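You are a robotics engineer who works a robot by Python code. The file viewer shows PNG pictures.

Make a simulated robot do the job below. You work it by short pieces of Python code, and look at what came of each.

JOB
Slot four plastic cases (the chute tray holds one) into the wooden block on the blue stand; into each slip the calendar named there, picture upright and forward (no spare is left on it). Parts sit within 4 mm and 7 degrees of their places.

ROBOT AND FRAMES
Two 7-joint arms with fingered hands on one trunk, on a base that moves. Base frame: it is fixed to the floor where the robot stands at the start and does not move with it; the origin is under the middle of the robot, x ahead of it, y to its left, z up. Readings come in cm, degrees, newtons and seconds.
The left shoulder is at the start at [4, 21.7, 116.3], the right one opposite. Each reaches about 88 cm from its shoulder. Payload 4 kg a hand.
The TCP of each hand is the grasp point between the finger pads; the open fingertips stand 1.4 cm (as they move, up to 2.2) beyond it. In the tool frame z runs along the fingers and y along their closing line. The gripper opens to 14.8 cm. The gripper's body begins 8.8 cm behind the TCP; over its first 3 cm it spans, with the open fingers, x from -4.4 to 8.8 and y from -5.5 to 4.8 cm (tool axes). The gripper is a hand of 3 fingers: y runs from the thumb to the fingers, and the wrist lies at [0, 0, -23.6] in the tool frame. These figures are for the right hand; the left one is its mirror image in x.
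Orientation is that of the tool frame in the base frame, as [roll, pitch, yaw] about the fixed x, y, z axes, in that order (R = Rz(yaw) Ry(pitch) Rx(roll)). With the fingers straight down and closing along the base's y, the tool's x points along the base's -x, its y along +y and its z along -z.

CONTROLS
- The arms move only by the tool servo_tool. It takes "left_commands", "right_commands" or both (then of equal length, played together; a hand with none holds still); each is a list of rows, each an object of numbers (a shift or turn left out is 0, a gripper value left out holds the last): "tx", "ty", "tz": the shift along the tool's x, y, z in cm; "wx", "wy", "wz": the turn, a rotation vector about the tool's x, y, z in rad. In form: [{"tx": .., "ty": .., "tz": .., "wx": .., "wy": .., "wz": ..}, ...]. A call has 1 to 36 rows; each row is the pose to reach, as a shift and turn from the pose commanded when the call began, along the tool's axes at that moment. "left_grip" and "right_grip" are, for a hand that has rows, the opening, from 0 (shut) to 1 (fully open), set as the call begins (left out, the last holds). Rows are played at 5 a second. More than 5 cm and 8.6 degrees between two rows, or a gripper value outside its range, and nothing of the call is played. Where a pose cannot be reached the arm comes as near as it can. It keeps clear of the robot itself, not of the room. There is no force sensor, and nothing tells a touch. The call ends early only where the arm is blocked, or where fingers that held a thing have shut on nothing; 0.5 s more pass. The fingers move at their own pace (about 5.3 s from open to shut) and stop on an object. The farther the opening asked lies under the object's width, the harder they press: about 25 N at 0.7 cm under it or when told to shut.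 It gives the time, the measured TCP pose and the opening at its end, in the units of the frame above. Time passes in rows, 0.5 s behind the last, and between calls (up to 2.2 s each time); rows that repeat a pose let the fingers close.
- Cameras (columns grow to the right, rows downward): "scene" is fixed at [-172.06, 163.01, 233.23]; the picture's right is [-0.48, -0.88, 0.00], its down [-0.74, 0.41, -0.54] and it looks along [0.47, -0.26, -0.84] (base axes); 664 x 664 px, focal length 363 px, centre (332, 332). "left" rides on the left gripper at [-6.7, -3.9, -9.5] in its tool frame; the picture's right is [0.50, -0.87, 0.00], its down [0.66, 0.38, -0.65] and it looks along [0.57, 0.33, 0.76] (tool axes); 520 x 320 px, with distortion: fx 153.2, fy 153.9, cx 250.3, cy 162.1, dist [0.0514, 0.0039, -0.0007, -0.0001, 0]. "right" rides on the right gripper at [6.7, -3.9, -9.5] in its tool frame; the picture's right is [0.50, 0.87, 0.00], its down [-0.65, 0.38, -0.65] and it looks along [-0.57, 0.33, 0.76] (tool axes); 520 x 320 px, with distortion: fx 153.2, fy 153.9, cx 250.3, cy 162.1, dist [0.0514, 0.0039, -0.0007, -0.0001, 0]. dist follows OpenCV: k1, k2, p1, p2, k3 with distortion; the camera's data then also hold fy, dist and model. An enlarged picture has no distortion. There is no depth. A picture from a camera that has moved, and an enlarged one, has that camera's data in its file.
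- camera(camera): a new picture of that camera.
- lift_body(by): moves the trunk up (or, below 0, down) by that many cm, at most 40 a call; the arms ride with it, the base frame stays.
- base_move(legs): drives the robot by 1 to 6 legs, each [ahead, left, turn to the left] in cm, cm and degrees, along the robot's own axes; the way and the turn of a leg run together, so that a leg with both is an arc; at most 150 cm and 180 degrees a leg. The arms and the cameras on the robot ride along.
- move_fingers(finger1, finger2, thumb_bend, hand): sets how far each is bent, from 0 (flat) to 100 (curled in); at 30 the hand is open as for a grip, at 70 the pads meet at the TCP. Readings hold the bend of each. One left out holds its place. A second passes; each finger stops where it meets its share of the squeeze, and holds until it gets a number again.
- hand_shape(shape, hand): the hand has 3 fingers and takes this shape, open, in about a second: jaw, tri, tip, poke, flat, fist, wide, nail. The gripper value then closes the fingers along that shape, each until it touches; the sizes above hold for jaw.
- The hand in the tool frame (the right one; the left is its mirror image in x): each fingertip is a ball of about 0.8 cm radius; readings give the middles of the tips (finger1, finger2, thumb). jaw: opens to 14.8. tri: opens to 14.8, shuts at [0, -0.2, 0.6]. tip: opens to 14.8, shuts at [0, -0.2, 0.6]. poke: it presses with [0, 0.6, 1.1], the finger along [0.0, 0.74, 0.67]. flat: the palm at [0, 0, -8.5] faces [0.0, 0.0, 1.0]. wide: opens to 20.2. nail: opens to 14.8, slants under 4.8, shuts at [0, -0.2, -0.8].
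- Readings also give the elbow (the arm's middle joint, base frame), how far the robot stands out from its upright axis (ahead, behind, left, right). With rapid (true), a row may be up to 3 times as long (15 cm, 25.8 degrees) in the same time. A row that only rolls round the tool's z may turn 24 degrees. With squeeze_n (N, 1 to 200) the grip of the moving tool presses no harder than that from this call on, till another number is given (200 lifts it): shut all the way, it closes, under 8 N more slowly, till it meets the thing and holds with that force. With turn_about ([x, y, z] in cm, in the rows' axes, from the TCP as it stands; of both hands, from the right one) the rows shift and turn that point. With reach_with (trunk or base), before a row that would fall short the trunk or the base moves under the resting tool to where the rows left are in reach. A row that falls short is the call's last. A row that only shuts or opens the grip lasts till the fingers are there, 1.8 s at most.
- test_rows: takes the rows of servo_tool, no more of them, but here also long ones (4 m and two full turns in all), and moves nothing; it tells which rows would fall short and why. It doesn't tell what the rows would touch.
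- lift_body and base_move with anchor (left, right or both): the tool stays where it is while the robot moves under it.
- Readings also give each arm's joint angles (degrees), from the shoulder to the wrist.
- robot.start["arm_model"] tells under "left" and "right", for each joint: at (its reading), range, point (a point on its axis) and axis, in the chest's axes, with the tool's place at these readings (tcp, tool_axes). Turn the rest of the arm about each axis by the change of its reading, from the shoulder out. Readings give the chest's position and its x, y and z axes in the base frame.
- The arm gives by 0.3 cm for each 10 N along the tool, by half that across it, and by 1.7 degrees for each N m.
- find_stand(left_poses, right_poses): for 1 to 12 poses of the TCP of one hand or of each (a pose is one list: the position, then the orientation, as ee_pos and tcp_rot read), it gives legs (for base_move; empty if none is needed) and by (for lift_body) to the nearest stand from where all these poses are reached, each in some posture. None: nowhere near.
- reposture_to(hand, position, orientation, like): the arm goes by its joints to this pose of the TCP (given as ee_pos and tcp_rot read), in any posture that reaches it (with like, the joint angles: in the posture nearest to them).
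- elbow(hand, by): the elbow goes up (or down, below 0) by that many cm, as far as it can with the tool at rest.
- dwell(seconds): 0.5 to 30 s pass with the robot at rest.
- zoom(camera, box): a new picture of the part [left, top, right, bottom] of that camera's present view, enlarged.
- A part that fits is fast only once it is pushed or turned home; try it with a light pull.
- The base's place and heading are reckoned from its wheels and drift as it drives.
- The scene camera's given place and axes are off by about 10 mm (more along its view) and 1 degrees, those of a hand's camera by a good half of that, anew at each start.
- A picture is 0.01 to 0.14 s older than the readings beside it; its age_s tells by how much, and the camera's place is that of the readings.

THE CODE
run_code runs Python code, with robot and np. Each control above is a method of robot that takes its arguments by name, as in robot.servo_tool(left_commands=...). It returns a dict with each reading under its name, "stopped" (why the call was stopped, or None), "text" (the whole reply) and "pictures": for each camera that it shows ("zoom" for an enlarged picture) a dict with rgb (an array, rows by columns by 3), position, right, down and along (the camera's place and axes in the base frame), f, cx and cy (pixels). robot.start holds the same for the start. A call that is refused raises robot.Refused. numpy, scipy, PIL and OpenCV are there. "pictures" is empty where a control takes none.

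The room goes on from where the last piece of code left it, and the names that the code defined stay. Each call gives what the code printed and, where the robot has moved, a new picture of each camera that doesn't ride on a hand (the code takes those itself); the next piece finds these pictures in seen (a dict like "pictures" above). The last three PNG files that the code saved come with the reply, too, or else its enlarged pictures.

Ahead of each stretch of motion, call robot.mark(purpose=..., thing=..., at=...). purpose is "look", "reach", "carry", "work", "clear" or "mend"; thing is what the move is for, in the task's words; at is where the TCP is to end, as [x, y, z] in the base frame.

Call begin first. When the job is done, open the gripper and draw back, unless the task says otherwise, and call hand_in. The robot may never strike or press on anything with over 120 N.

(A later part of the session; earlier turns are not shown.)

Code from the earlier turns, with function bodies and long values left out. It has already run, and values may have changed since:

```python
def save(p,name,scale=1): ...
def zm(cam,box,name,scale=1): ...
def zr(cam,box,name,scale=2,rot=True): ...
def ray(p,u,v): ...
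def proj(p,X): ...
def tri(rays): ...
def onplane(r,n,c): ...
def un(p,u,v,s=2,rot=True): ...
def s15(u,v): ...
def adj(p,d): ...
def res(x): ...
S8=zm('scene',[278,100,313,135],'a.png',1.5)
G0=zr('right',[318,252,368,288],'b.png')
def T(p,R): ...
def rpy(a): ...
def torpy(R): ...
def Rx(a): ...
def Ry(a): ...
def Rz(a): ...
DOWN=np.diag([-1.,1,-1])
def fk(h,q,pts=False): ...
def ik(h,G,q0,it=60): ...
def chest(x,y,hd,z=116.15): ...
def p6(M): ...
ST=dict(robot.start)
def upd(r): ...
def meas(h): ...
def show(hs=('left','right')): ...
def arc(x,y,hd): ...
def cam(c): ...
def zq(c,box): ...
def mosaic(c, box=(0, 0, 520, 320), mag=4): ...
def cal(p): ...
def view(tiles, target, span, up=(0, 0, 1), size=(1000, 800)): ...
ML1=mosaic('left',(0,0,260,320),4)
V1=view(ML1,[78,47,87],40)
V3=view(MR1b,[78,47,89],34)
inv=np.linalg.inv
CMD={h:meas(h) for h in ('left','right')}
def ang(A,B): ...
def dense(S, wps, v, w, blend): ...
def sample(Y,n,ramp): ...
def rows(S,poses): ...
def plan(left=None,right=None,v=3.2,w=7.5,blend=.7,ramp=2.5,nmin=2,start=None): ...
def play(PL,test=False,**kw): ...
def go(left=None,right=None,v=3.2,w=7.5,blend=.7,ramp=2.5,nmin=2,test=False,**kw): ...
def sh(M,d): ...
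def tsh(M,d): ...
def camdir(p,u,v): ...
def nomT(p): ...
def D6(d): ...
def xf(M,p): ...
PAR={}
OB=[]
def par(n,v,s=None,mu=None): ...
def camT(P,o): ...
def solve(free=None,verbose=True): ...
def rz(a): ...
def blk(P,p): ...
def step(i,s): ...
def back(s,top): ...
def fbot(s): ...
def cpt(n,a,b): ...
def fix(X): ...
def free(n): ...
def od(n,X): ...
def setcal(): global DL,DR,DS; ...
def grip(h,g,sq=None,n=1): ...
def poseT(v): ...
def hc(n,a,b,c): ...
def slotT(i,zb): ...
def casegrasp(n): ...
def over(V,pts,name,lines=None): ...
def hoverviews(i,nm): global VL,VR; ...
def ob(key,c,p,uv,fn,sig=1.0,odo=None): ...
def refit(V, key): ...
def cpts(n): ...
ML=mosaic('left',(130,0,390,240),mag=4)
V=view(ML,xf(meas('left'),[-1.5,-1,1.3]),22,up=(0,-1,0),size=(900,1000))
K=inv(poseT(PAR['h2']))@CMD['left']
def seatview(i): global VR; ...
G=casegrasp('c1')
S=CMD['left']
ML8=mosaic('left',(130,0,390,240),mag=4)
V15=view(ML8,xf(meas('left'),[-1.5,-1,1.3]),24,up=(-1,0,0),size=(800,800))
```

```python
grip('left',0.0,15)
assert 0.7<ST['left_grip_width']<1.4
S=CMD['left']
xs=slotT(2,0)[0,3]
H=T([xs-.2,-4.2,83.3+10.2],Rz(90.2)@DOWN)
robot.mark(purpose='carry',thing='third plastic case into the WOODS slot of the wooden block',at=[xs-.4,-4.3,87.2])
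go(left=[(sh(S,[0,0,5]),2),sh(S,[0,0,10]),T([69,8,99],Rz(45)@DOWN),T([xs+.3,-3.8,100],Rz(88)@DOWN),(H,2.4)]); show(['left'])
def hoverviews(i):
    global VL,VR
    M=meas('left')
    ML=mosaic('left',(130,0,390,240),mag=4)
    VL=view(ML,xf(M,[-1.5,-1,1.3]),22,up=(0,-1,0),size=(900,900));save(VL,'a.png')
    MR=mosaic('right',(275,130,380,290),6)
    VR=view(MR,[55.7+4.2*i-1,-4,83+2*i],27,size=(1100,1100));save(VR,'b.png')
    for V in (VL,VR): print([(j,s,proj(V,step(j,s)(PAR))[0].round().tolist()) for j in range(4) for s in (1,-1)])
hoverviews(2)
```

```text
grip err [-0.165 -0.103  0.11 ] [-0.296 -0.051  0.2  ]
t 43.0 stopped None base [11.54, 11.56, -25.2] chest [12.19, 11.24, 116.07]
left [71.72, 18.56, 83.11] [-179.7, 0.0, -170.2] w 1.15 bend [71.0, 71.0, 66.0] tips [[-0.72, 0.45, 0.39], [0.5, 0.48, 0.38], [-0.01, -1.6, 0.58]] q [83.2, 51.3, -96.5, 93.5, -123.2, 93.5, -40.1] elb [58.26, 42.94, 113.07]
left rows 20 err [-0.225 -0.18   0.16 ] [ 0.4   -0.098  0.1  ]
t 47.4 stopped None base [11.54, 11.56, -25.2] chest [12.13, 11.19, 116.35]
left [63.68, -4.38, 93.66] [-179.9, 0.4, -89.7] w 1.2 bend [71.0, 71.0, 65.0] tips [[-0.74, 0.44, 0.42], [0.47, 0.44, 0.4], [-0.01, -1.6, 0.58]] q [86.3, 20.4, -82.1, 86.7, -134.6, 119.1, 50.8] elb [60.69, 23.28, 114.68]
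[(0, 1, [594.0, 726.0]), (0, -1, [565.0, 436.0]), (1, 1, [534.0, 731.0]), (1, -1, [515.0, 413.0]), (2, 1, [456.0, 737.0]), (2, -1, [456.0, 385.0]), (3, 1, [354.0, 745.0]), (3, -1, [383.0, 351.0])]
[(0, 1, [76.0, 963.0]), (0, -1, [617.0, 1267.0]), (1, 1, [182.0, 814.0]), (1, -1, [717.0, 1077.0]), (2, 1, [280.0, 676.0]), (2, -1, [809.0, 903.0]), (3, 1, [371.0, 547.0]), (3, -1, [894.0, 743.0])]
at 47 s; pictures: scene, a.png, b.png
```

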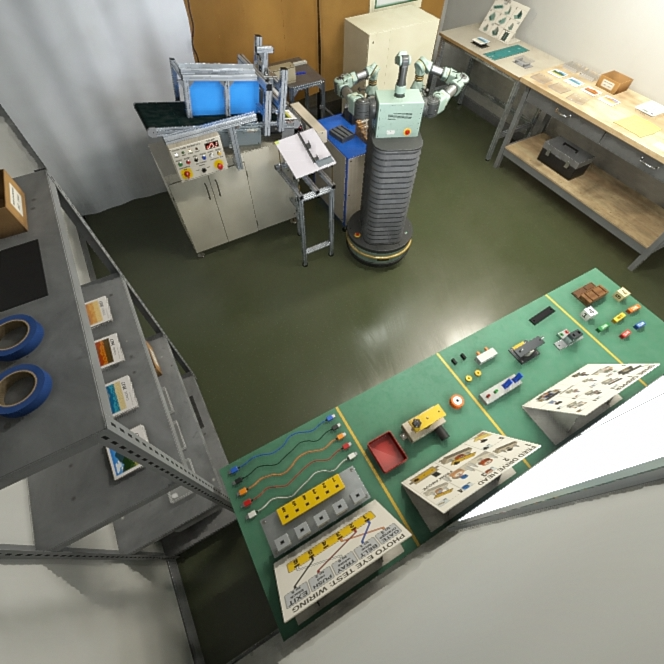

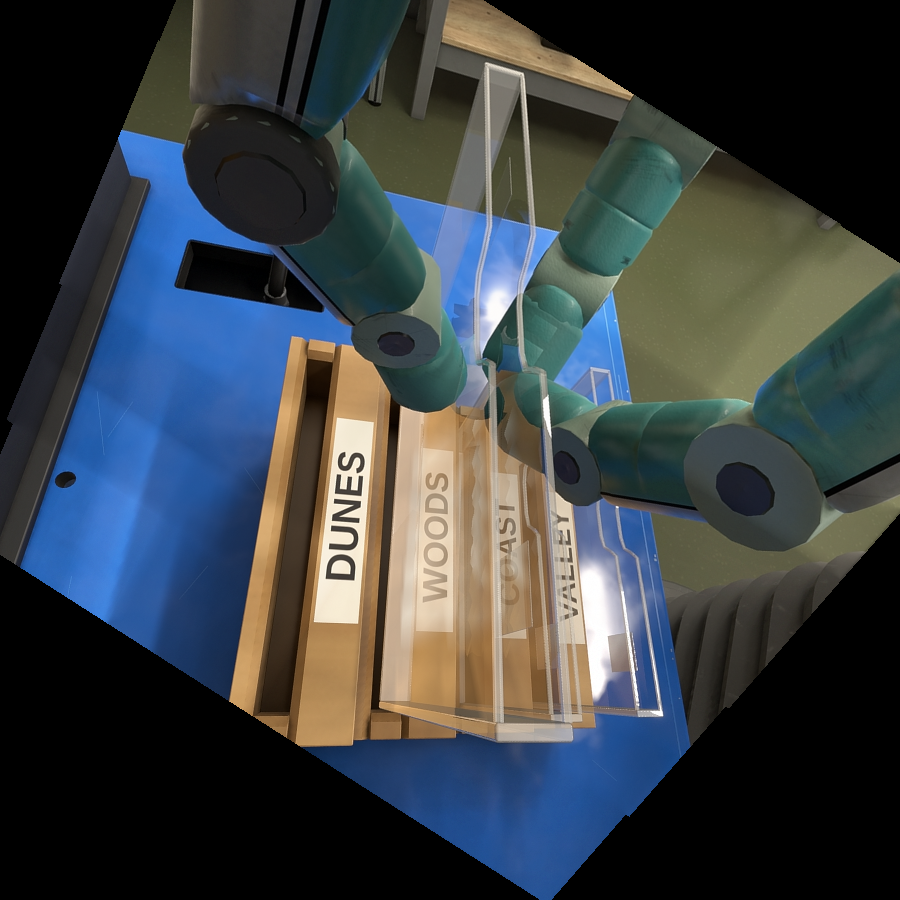

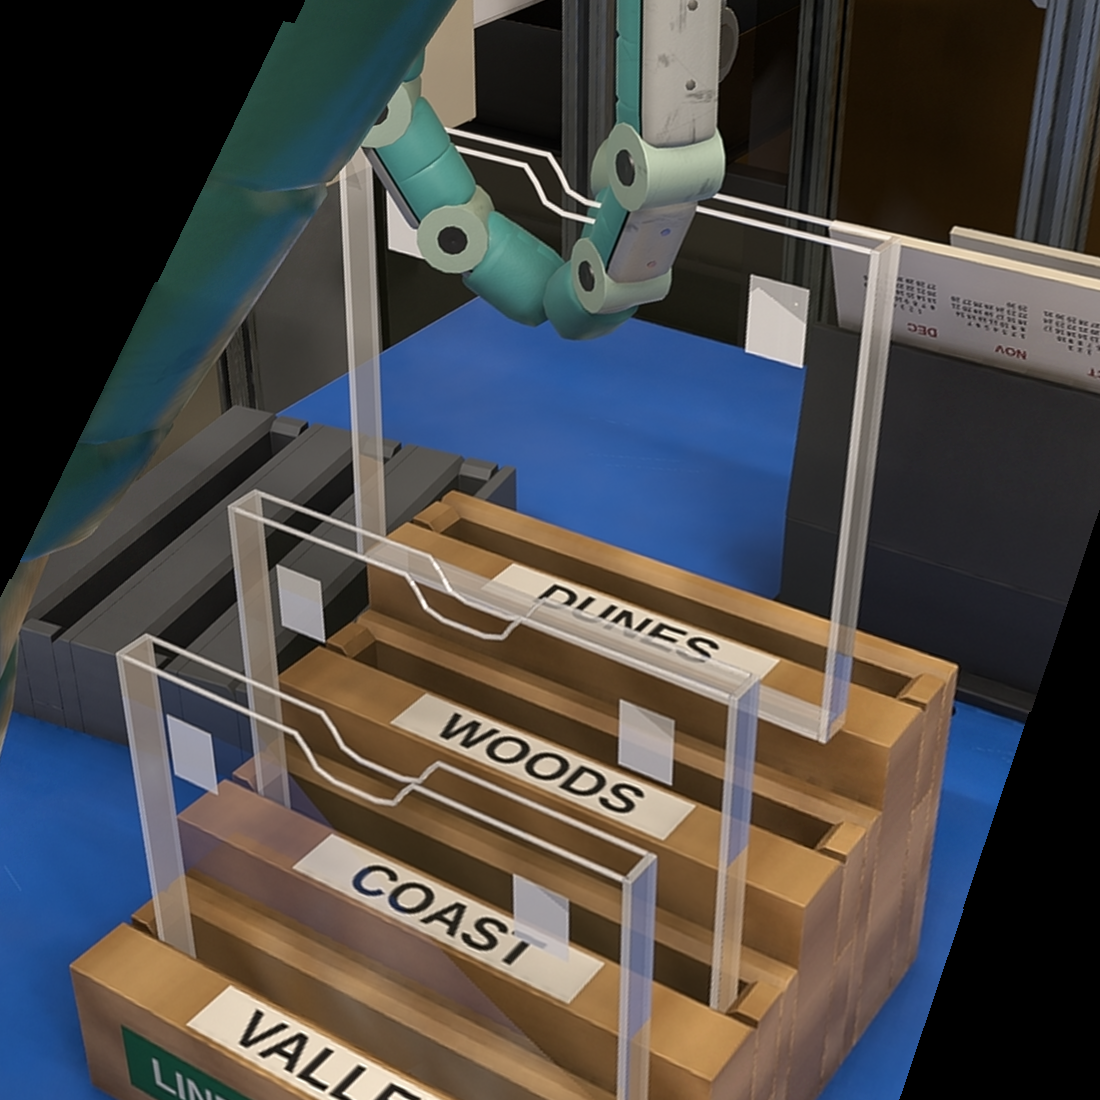

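```python
par('h3',[64.1,-4.4,95.8,0,0,0]);par('s1',[59.8,-4.3,87.3,0,0,0])
for uv,fn in [((497,741),hc('h3',1,1,0)),((574,741),hc('h3',-1,1,0)),((379,707),hc('h3',1,1,1)),((485,62),hc('h3',1,-1,0)),((524,73),hc('h3',-1,-1,0)),((292,337),back(-1,1)),((353,745),step(3,1)),((456,738),step(2,1)),((595,727),step(0,1)),((663,716),hc('s0',-1,1,0)),((609,371),hc('s0',-1,-1,0)),((589,367),hc('s0',1,-1,0)),((582,721),hc('s1',-1,1,0))]: ob('L10','left',VL,uv,fn,1.1)
for uv,fn in [((824,744),hc('h3',-1,-1,1)),((845,722),hc('h3',1,-1,1)),((877,254),hc('h3',-1,-1,0)),((896,240),hc('h3',1,-1,0)),((69,965),step(0,1)),((712,1081),step(1,-1)),((806,906),step(2,-1)),((891,747),step(3,-1)),((449,490),back(1,1)),((958,665),back(-1,1)),((117,654),hc('s0',-1,1,0)),((147,634),hc('s0',1,1,0)),((629,884),hc('s0',-1,-1,0)),((657,855),hc('s0',1,-1,0)),((228,507),hc('s1',-1,1,0)),((256,490),hc('s1',1,1,0)),((736,700),hc('s1',-1,-1,0)),((761,676),hc('s1',1,-1,0))]: ob('R10','right',VR,uv,fn,1.3)
def resid(key):
    out=[]
    for o in OB:
        if o['key']==key:
            M=camT(PAR,o);d=(o['fn'](PAR)-M[:3,3])@M[:3,:3];out.append(round(float(np.linalg.norm(o['E']@d/np.linalg.norm(d))),1))
    print(key,out);return max(out)
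solve(verbose=False);setcal()
for k in ['left','right','blk','bd','cd','ch','h3','s0','s1','n_L10','n_R10']: print(k,PAR[k])
print(proj(refit(VR,'R10'),hc('h3',-1,1,1)(PAR)))
assert max(resid('L10'),resid('R10'))<3.5
K=inv(poseT(PAR['h3']))@CMD['left']
go(left=[(slotT(2,81.8)@K,.8),(slotT(2,76.9)@K,.8)],ramp=1.5); show(['left'])
seatview(2)
```

```text
left [ 0.076 -0.163  0.768  0.029  0.165 -0.519]
right [-0.068 -0.447  0.319  0.52  -0.015  0.168]
blk [52.927 -4.299 72.064 -0.25 ]
bd [16.346  4.187  4.364  2.015 16.688]
cd [14.295  1.022]
ch [12.32]
h3 [64.353 -4.516 95.779 -0.04   0.944 -1.263]
s0 [55.666 -4.191 85.201 -0.015 -0.509 -0.225]
s1 [59.842 -4.215 87.208  0.065 -0.276 -0.195]
n_L10 [-0.08  -0.055  0.051 -0.078  0.059  0.133]
n_R10 [-0.019  0.066  0.044 -0.045 -0.054  0.008]
[[358.45  559.423]]
L10 [0.2, 0.2, 0.6, 0.5, 1.0, 1.2, 0.4, 0.3, 0.4, 0.1, 0.6, 0.1, 0.1]
R10 [0.6, 0.6, 0.3, 2.2, 1.0, 0.3, 1.0, 1.2, 1.7, 0.7, 0.8, 0.2, 0.9, 0.6, 0.2, 0.2, 0.6, 0.8]
left rows 10 err [-0.085 -0.083  0.076] [-0.027  0.044 -0.213]
t 49.7 stopped None base [11.54, 11.56, -25.2] chest [12.19, 11.18, 116.5]
left [63.6, -4.12, 87.01] [-179.1, 0.0, -89.0] w 1.2 bend [71.0, 71.0, 65.0] tips [[-0.74, 0.44, 0.42], [0.47, 0.44, 0.4], [-0.01, -1.6, 0.58]] q [79.2, 20.9, -83.1, 87.3, -138.3, 112.8, 54.8] elb [60.37, 24.06, 110.28]
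at 50 s; pictures: scene, b.png
```

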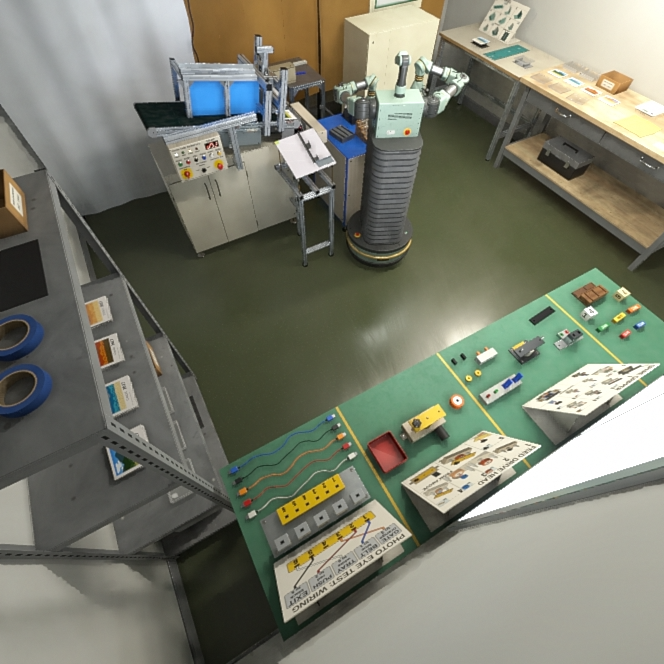

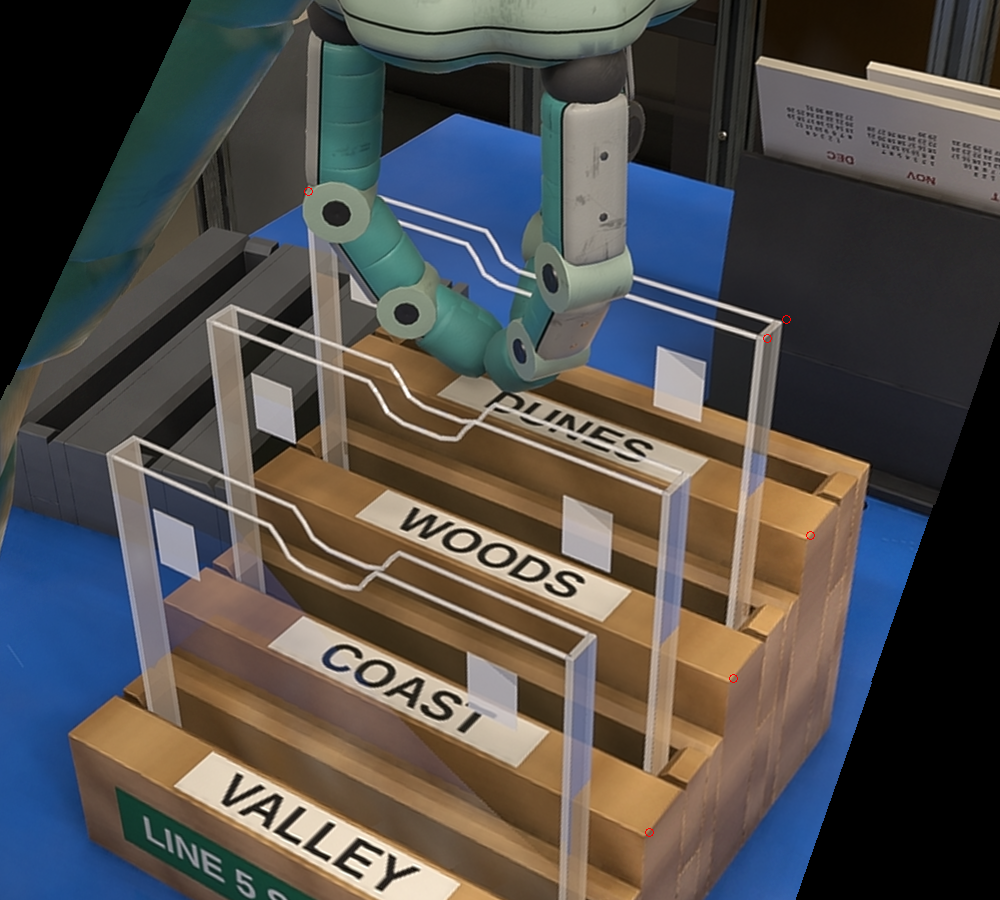

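```python
V1z=view(ML1,[79,47.5,88],22,size=(1100,900));save(V1z,'a.png')
par('cc',[81.2,48.95,91.15,17,0])
def ccT(P): c=P['cc'];return T(c[:3],rz(c[4])@Rx(-c[3]))   # x along the width, y to the back, z up along the case
def ccp(a,b,u=0): return lambda P: xf(ccT(P),[a*P['cd'][0]/2,b*P['cd'][1]/2,u if not isinstance(u,str) else P[u][0]])
par('notch',[1.9])
def ccn(a,b): return lambda P: xf(ccT(P),[a*P['notch'][0],b*P['cd'][1]/2,0])
for n in ['u1','u2','u3']: par(n,[-6.])
ob('R0','right',G0,un(G0,675,88),ccp(1,-1),.8,'odo0');ob('S','scene',S8,s15(419,380),ccp(1,-1),2);ob('S','scene',S8,s15(625,595),ccp(-1,-1),2)
ob('R0','right',G0,un(G0,821,388),ccp(1,-1,'u1'),.8,'odo0');ob('R0','right',G0,un(G0,372,180),ccn(-1,-1),1,'odo0');ob('R0','right',G0,un(G0,489,143),ccn(1,-1),1,'odo0')
ob('R1','right',V3,(383,325),ccp(-1,-1));ob('R1','right',V3,(367,329),ccp(-1,1));ob('R1','right',V3,(409,513),ccp(-1,-1,'u2'));ob('R1','right',V3,(521,307),ccn(-1,-1));ob('R1','right',V3,(597,297),ccn(1,-1))
ob('L1','left',V1,(525,277),ccn(-1,-1),1.5);ob('L1','left',V1,(515,268),ccn(-1,1),1.5);ob('L1','left',V1,(595,252),ccn(1,-1),1.5);ob('L1','left',V1,(706,400),ccp(1,-1,'u3'),1.5)
par('lip',[73,46.5,85]);ob('R1','right',V3,(394,517),free('lip'));ob('L1','left',V1,(409,486),free('lip'));ob('R0','right',G0,un(G0,321,576),free('lip'),.8,'odo0')
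par('plateB',[71,47.5,85]);ob('R1','right',V3,(311,545),free('plateB'));ob('L1','left',V1,(343,500),free('plateB'))
par('blackN',[74.8,44.2,88.5]);ob('R1','right',V3,(468,431),free('blackN'));ob('S','scene',S8,s15(745,645),free('blackN'),2)
solve(verbose=False);setcal()
for k in ['left','right','cc','notch','u1','u2','u3','n_L1','valley']: print(k,PAR[k])
for k in ['lip','plateB','blackN','valley']: print(k,PAR[k],xf(inv(ccT(PAR)),PAR[k]))
resid('L1');resid('R1');resid('S');resid('R0')
C=chest(12.19,11.2,-25.2); q=ST['left_joint angles']
for a in (55,62,70):
    R=Rx(a-17)@Rz(180)@DOWN; G=T(np.array([81.2,48.3,89.7])-R@[0,4.6,0],R)
    qq=np.array(q)
    for M in plan(left=[T([75,20,102],Rx(20)@Rz(140)@DOWN),G])['left']: qq,e=ik('left',inv(C)@M,qq)
    print(a,G[:3,3],qq.round(),e,xf(C,fk('left',qq,True)[1][3]))
```

```text
left [ 0.07  -0.175  0.763 -0.028  0.201 -0.541]
right [-0.077 -0.433  0.328  0.51  -0.013  0.126]
cc [81.306 48.999 91.114 16.368 -0.263]
notch [1.593]
u1 [-6.454]
u2 [-6.339]
u3 [-9.001]
n_L1 [-0.123 -0.023 -0.039 -0.032 -0.089 -0.   ]
valley [88.458 51.32  93.848]
lip [73.268 46.348 85.299] [-8.025 -0.941 -6.337]
plateB [71.002 47.87  84.274] [-10.298   0.799  -6.894]
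blackN [74.885 44.281 88.465] [-6.399 -3.809 -3.88 ]
valley [88.458 51.32  93.848] [7.142 1.488 3.286]
L1 [0.7, 1.5, 1.6, 0.9, 0.8, 0.5, 0.8]
R1 [1.4, 0.4, 0.6, 1.6, 1.1, 0.9, 3.2, 1.3, 0.8, 0.6, 0.8, 1.5, 0.4, 0.4, 1.4, 0.6, 0.8, 0.2, 0.3, 0.9, 0.6, 0.2]
S [0.1, 1.1, 0.3, 0.3, 0.8, 0.1, 0.3, 0.5, 0.4, 0.2, 0.5, 0.2, 0.6, 0.4, 0.3, 0.3, 0.6, 0.5, 0.3, 1.2, 0.0, 0.2, 0.4, 0.1, 0.6, 0.3, 0.1, 0.3, 0.6]
R0 [0.4, 0.4, 0.6, 0.4, 1.3, 0.9, 0.9, 0.3, 0.5, 0.8, 1.6, 0.3, 0.1, 2.0, 0.3, 0.8, 0.4, 0.6, 0.6, 0.2, 0.1, 0.2, 0.1, 0.3, 0.2, 0.2, 0.1, 0.2, 0.6, 0.4, 2.4, 0.7, 0.9, 0.1, 0.4, 0.4, 0.7]
55 [81.2   51.925 92.532] [  91.   61. -103.   66. -160.  122.   78.] 0.008437656217642364 [ 55.901  48.255 115.972]
62 [81.2   51.553 92.953] [  92.   58. -108.   67. -164.  126.   79.] 0.018983546454694498 [ 56.769  46.756 116.183]
70 [81.2   51.068 93.374] [  95.   54. -119.   66. -164.  127.   83.] 0.014725876845322814 [ 57.902  44.487 116.948]
at 50 s; pictures: a.png
```

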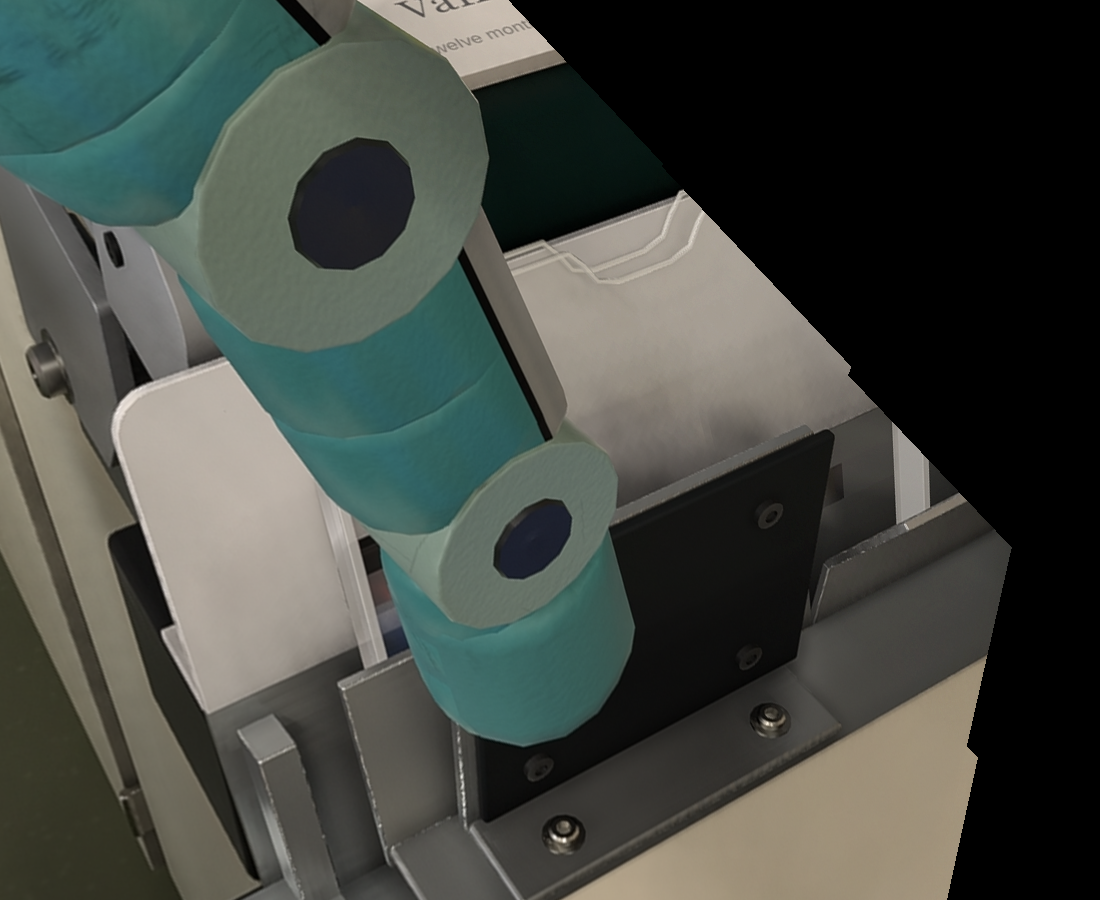

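```python
ALPHA=60
def chuteG(back=0,u=-1.8,yy=0.0,tipy=4.6,tipz=0.0):
    Mc=ccT(PAR); R=Mc[:3,:3]@Rx(ALPHA)@Rz(180)@DOWN
    return T(xf(Mc,[0,yy,u])-R@[0,tipy,tipz+back],R)
S=CMD['left']; Pre=chuteG(7.5)
PL=plan(left=[(sh(S,[0,0,7]),2.5),T([72,17,101],Rx(18)@Rz(135)@DOWN),Pre],v=3.6)
PL['left']=[S]*3+PL['left']
print(Pre[:3,3],chuteG()[:3,3])
r=play(PL,test=True)
assert 'every row is in reach' in r['text']
robot.mark(purpose='reach',thing='fourth plastic case in the chute tray',at=chuteG()[:3,3].tolist())
play(PL,left_grip=1.0); show(['left'])
ML11=mosaic('left',mag=4)
V16=view(ML11,[80,50,91],42,size=(1200,1000));save(V16,'a.png')
save(cam('left'),'l.png',2)
seatview(2)
```

```text
[81.295 46.646 97.99 ] [81.318 51.821 92.561]
24 every row is in reach
left fingertips at the last pose, as now bent (base frame): [[80.3, 46.5, 97.7], [81.6, 46.5, 97.7], [81.1, 48.1, 98.9]]
left rows 24 err [-0.085  0.114  0.27 ] [-0.03   0.4   -0.037]
t 57.4 stopped None base [11.54, 11.56, -25.2] chest [12.1, 11.25, 116.05]
left [81.21, 46.76, 98.26] [-136.4, 0.4, -0.3] w 14.73 bend [30.0, 30.0, 30.0] tips [[-7.05, 4.1, 0.58], [7.13, 4.13, 0.64], [-0.01, -8.25, 0.52]] q [107.7, 53.3, -124.0, 70.3, -153.5, 128.5, 81.2] elb [57.27, 44.87, 121.65]
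at 57 s; pictures: scene, a.png, l.png, b.png
```

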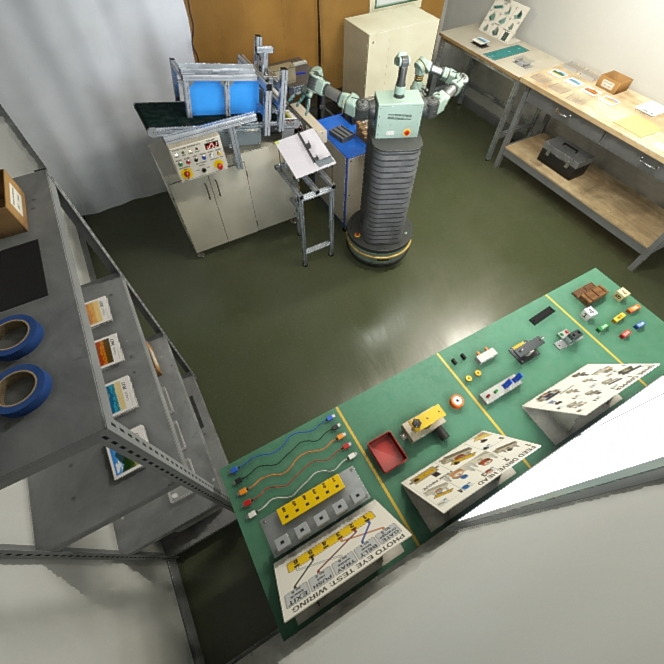

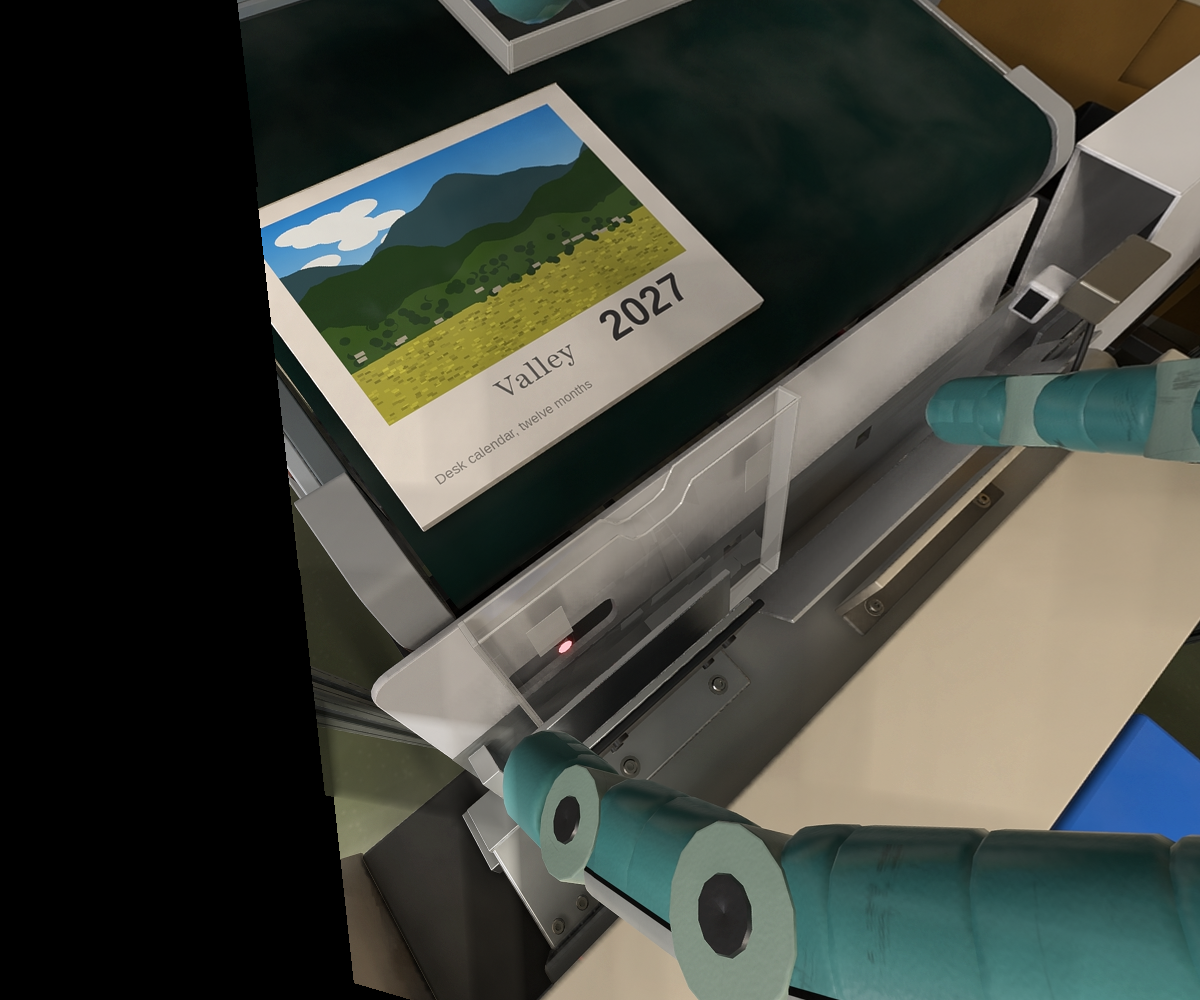

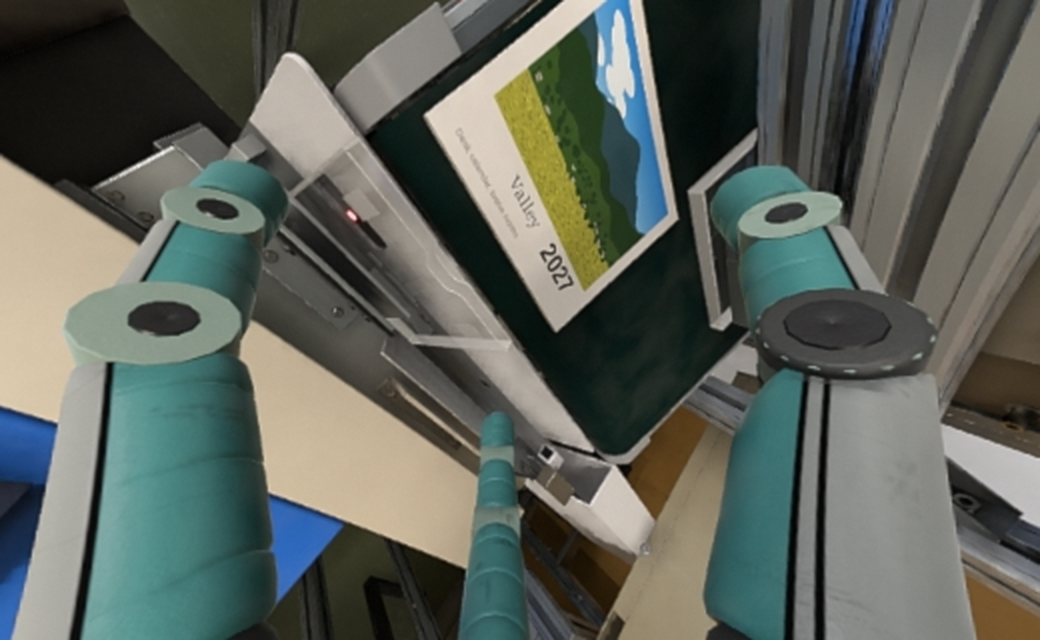

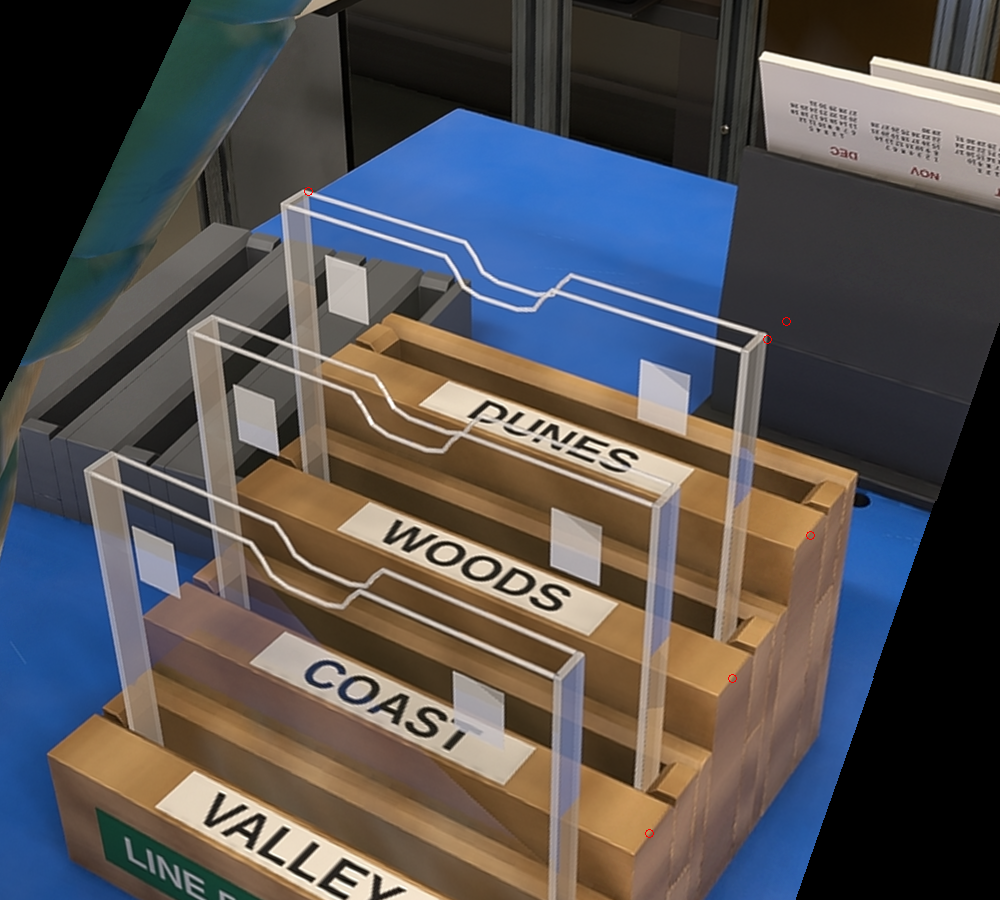

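```python
par('blk2',PAR['blk'].copy())
def B2(fn,n='blk2'): return lambda P: fn(dict(P,blk=P[n]))
for uv,fn in [((47,753),B2(step(0,1))),((634,849),B2(step(1,-1))),((718,692),B2(step(2,-1))),((797,548),B2(step(3,-1))),((858,472),B2(back(-1,1))),((391,313),B2(back(1,1))),((759,58),free('k1L')),((870,64),free('k3L')),((744,146),free('panL'))]: ob('R11','right',VR,uv,fn,1.3)
Va=view(ML11,[81,48.5,89],22,size=(1200,1000));save(Va,'a.png')
solve(verbose=False);setcal();resid('R11');print(PAR['blk'],PAR['blk2'])
MR11=mosaic('right',(450,180,520,320),6)
Vb=view(MR11,[78,47,91],26);save(Vb,'b.png')
Vc=view(ML11,[83,62,103],40,size=(1000,900));save(Vc,'c.png')
print(proj(Va,[ccp(a,b)(PAR) for a in (-1,1) for b in (-1,1)]))
```

```text
R11 [1.0, 2.0, 0.9, 1.5, 1.0, 0.9, 0.2, 0.7, 0.9]
[52.929 -4.307 72.077 -0.202] [52.012 -4.364 72.189  0.619]
[[297.78  801.387]
 [254.118 760.95 ]
 [864.429 164.483]
 [816.288 148.51 ]]
at 57 s; pictures: a.png, b.png, c.png
```

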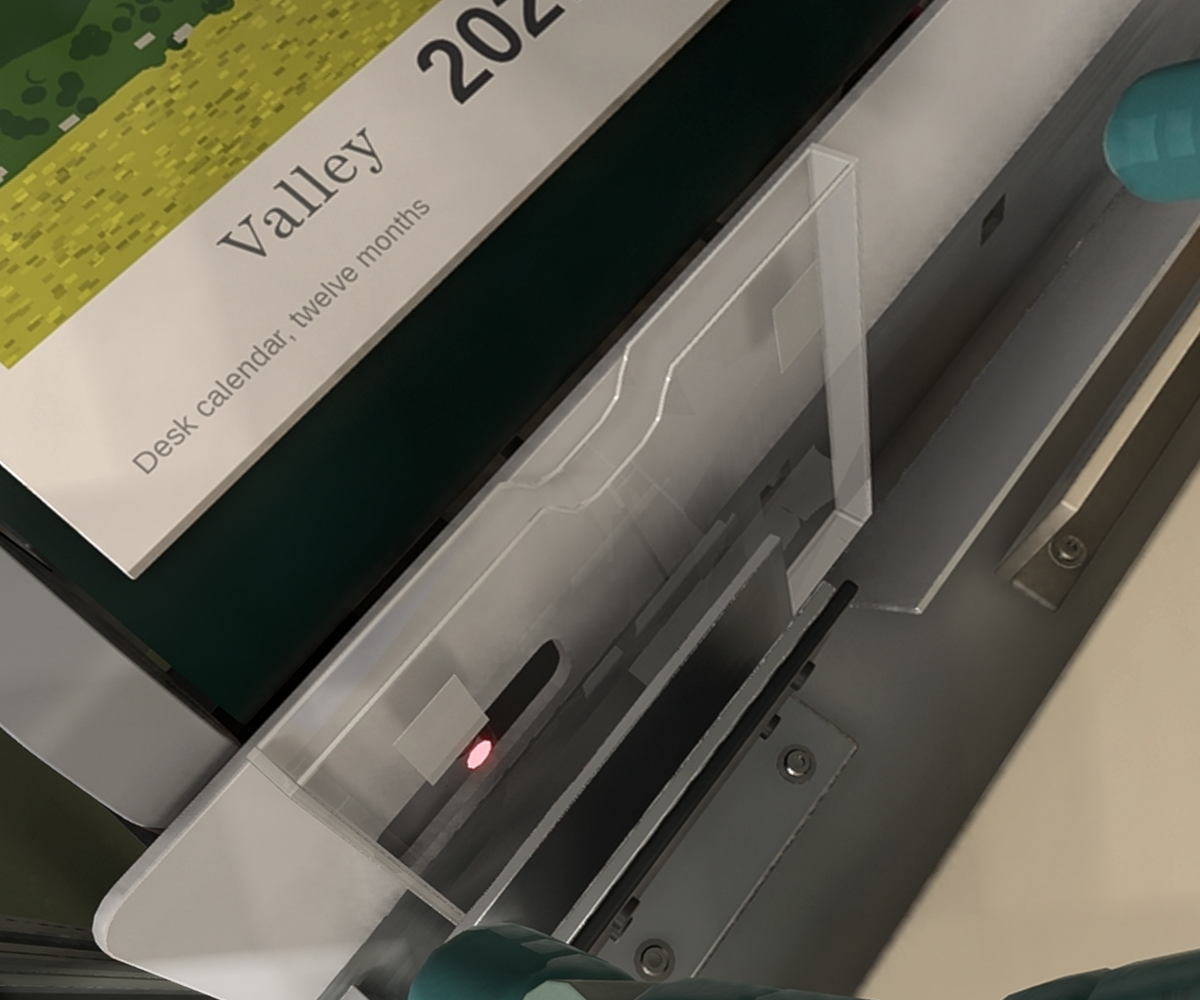

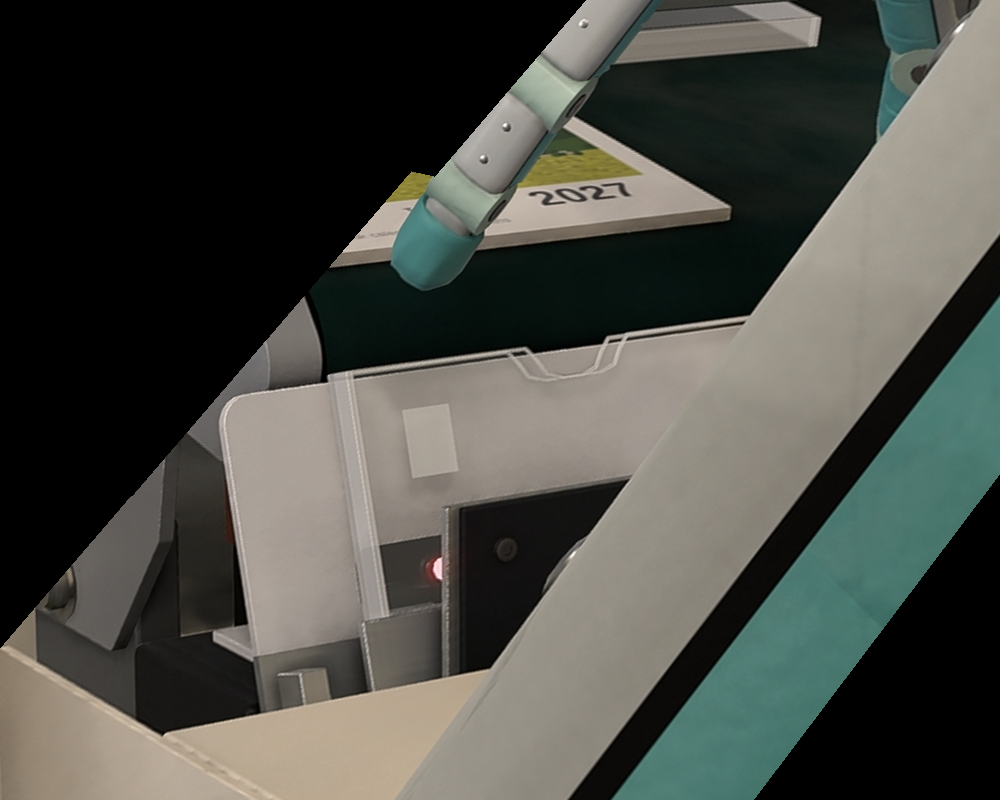

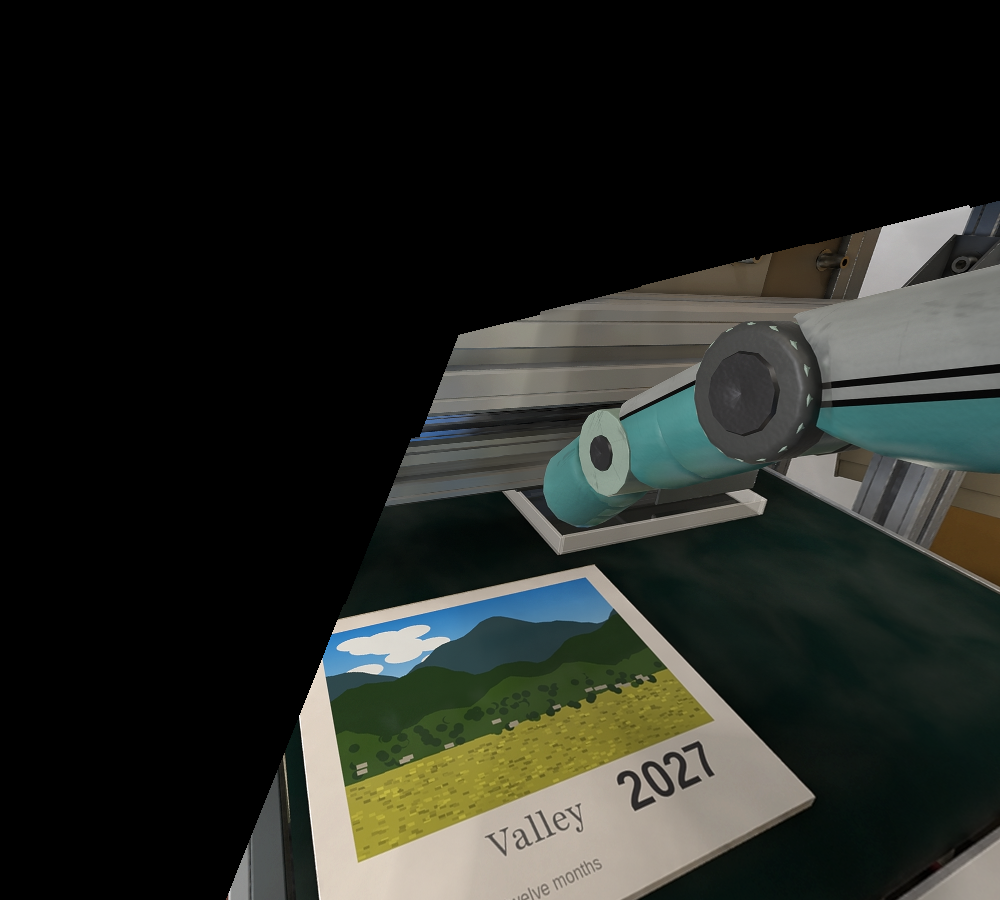

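```python
for uv,fn in [((291,797),ccp(-1,-1)),((246,756),ccp(-1,1)),((859,160),ccp(1,-1)),((813,143),ccp(1,1)),((872,516),lambda P:ccp(1,-1,-P['ch'][0])(P))]: ob('L11','left',Va,uv,fn,1.6)
ob('L11','left',V16,(763,300),free('valley'))
par('acr',[100,66,96]);ob('R1','right',V3,(747,76),free('acr'));ob('L11','left',Vc,(767,513),free('acr'))
par('valleyN',[75,51.3,93.85]);ob('L11','left',V16,(424,529),free('valleyN'));ob('S','scene',S8,s15(525,518),free('valleyN'),2)
solve(verbose=False);setcal();resid('L11')
for k in ['left','cc','n_L11','acr','valley','valleyN']: print(k,PAR[k])
n=Rx(10)@[0,0,1];print('calendar top corner',onplane(ray(refit(V16,'L11'),556,83),n,n@PAR['valley']))
r=upd(robot.hand_shape(shape='wide',hand='left'));show(['left'])
save(cam('left'),'l.png',2)
```

```text
L11 [0.1, 0.6, 0.9, 0.8, 2.6, 0.4, 0.5, 0.0]
left [ 0.085 -0.162  0.77  -0.046  0.087 -0.563]
cc [81.314 49.045 91.148 15.864 -0.23 ]
n_L11 [ 0.014  0.05   0.004  0.046 -0.144 -0.046]
acr [101.685  64.129  96.173]
valley [88.416 51.302 93.892]
valleyN [74.999 51.307 93.871]
calendar top corner [88.707 63.067 95.966]
t 58.3 stopped None base [11.54, 11.56, -25.2] chest [12.1, 11.25, 116.05]
left [81.2, 46.66, 98.29] [-136.4, 0.4, -0.3] w 20.13 bend [5.0, 6.0, 0.0] tips [[-9.46, 5.56, -1.04], [9.44, 5.41, -1.1], [0.02, -10.88, -1.3]] q [107.7, 53.2, -124.0, 70.4, -153.5, 128.6, 81.2] elb [57.22, 44.67, 121.9]
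at 58 s; pictures: scene, l.png
```

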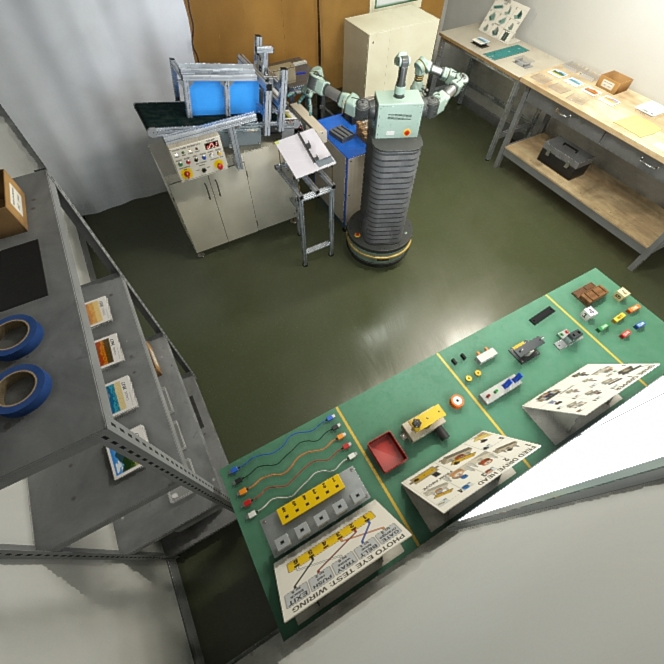

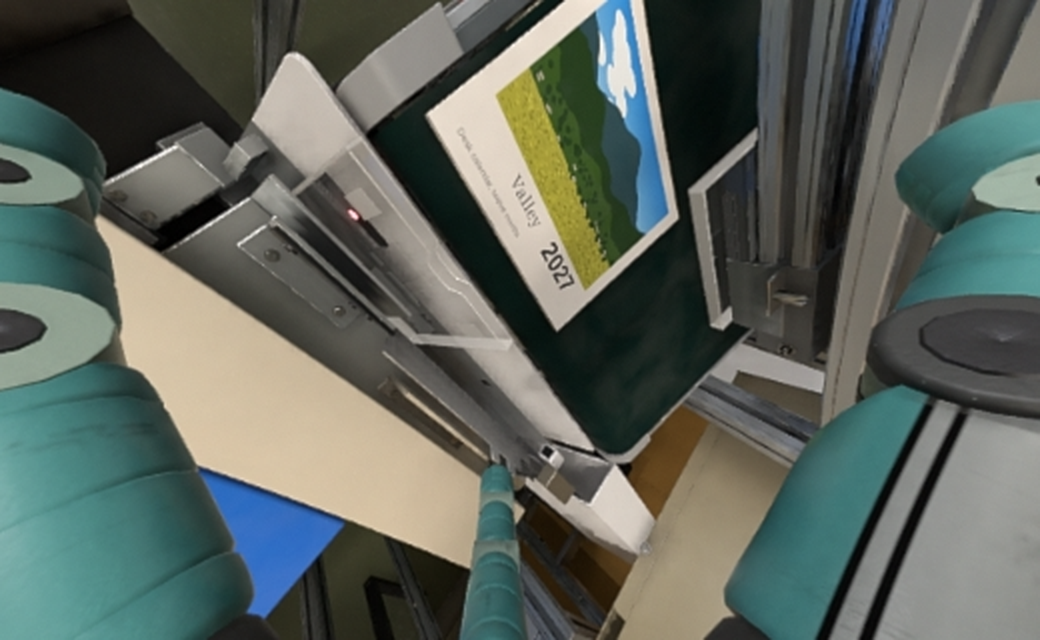

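```python
ML12=mosaic('left',(260,0,520,320),mag=4)
Vd=view(ML12,[100,62,100],40,size=(1100,900));save(Vd,'a.png')
S9=zq('scene',[250,60,310,120]);save(S9,'b.png',1.5)
```

```text
at 58 s; pictures: a.png, b.png
```

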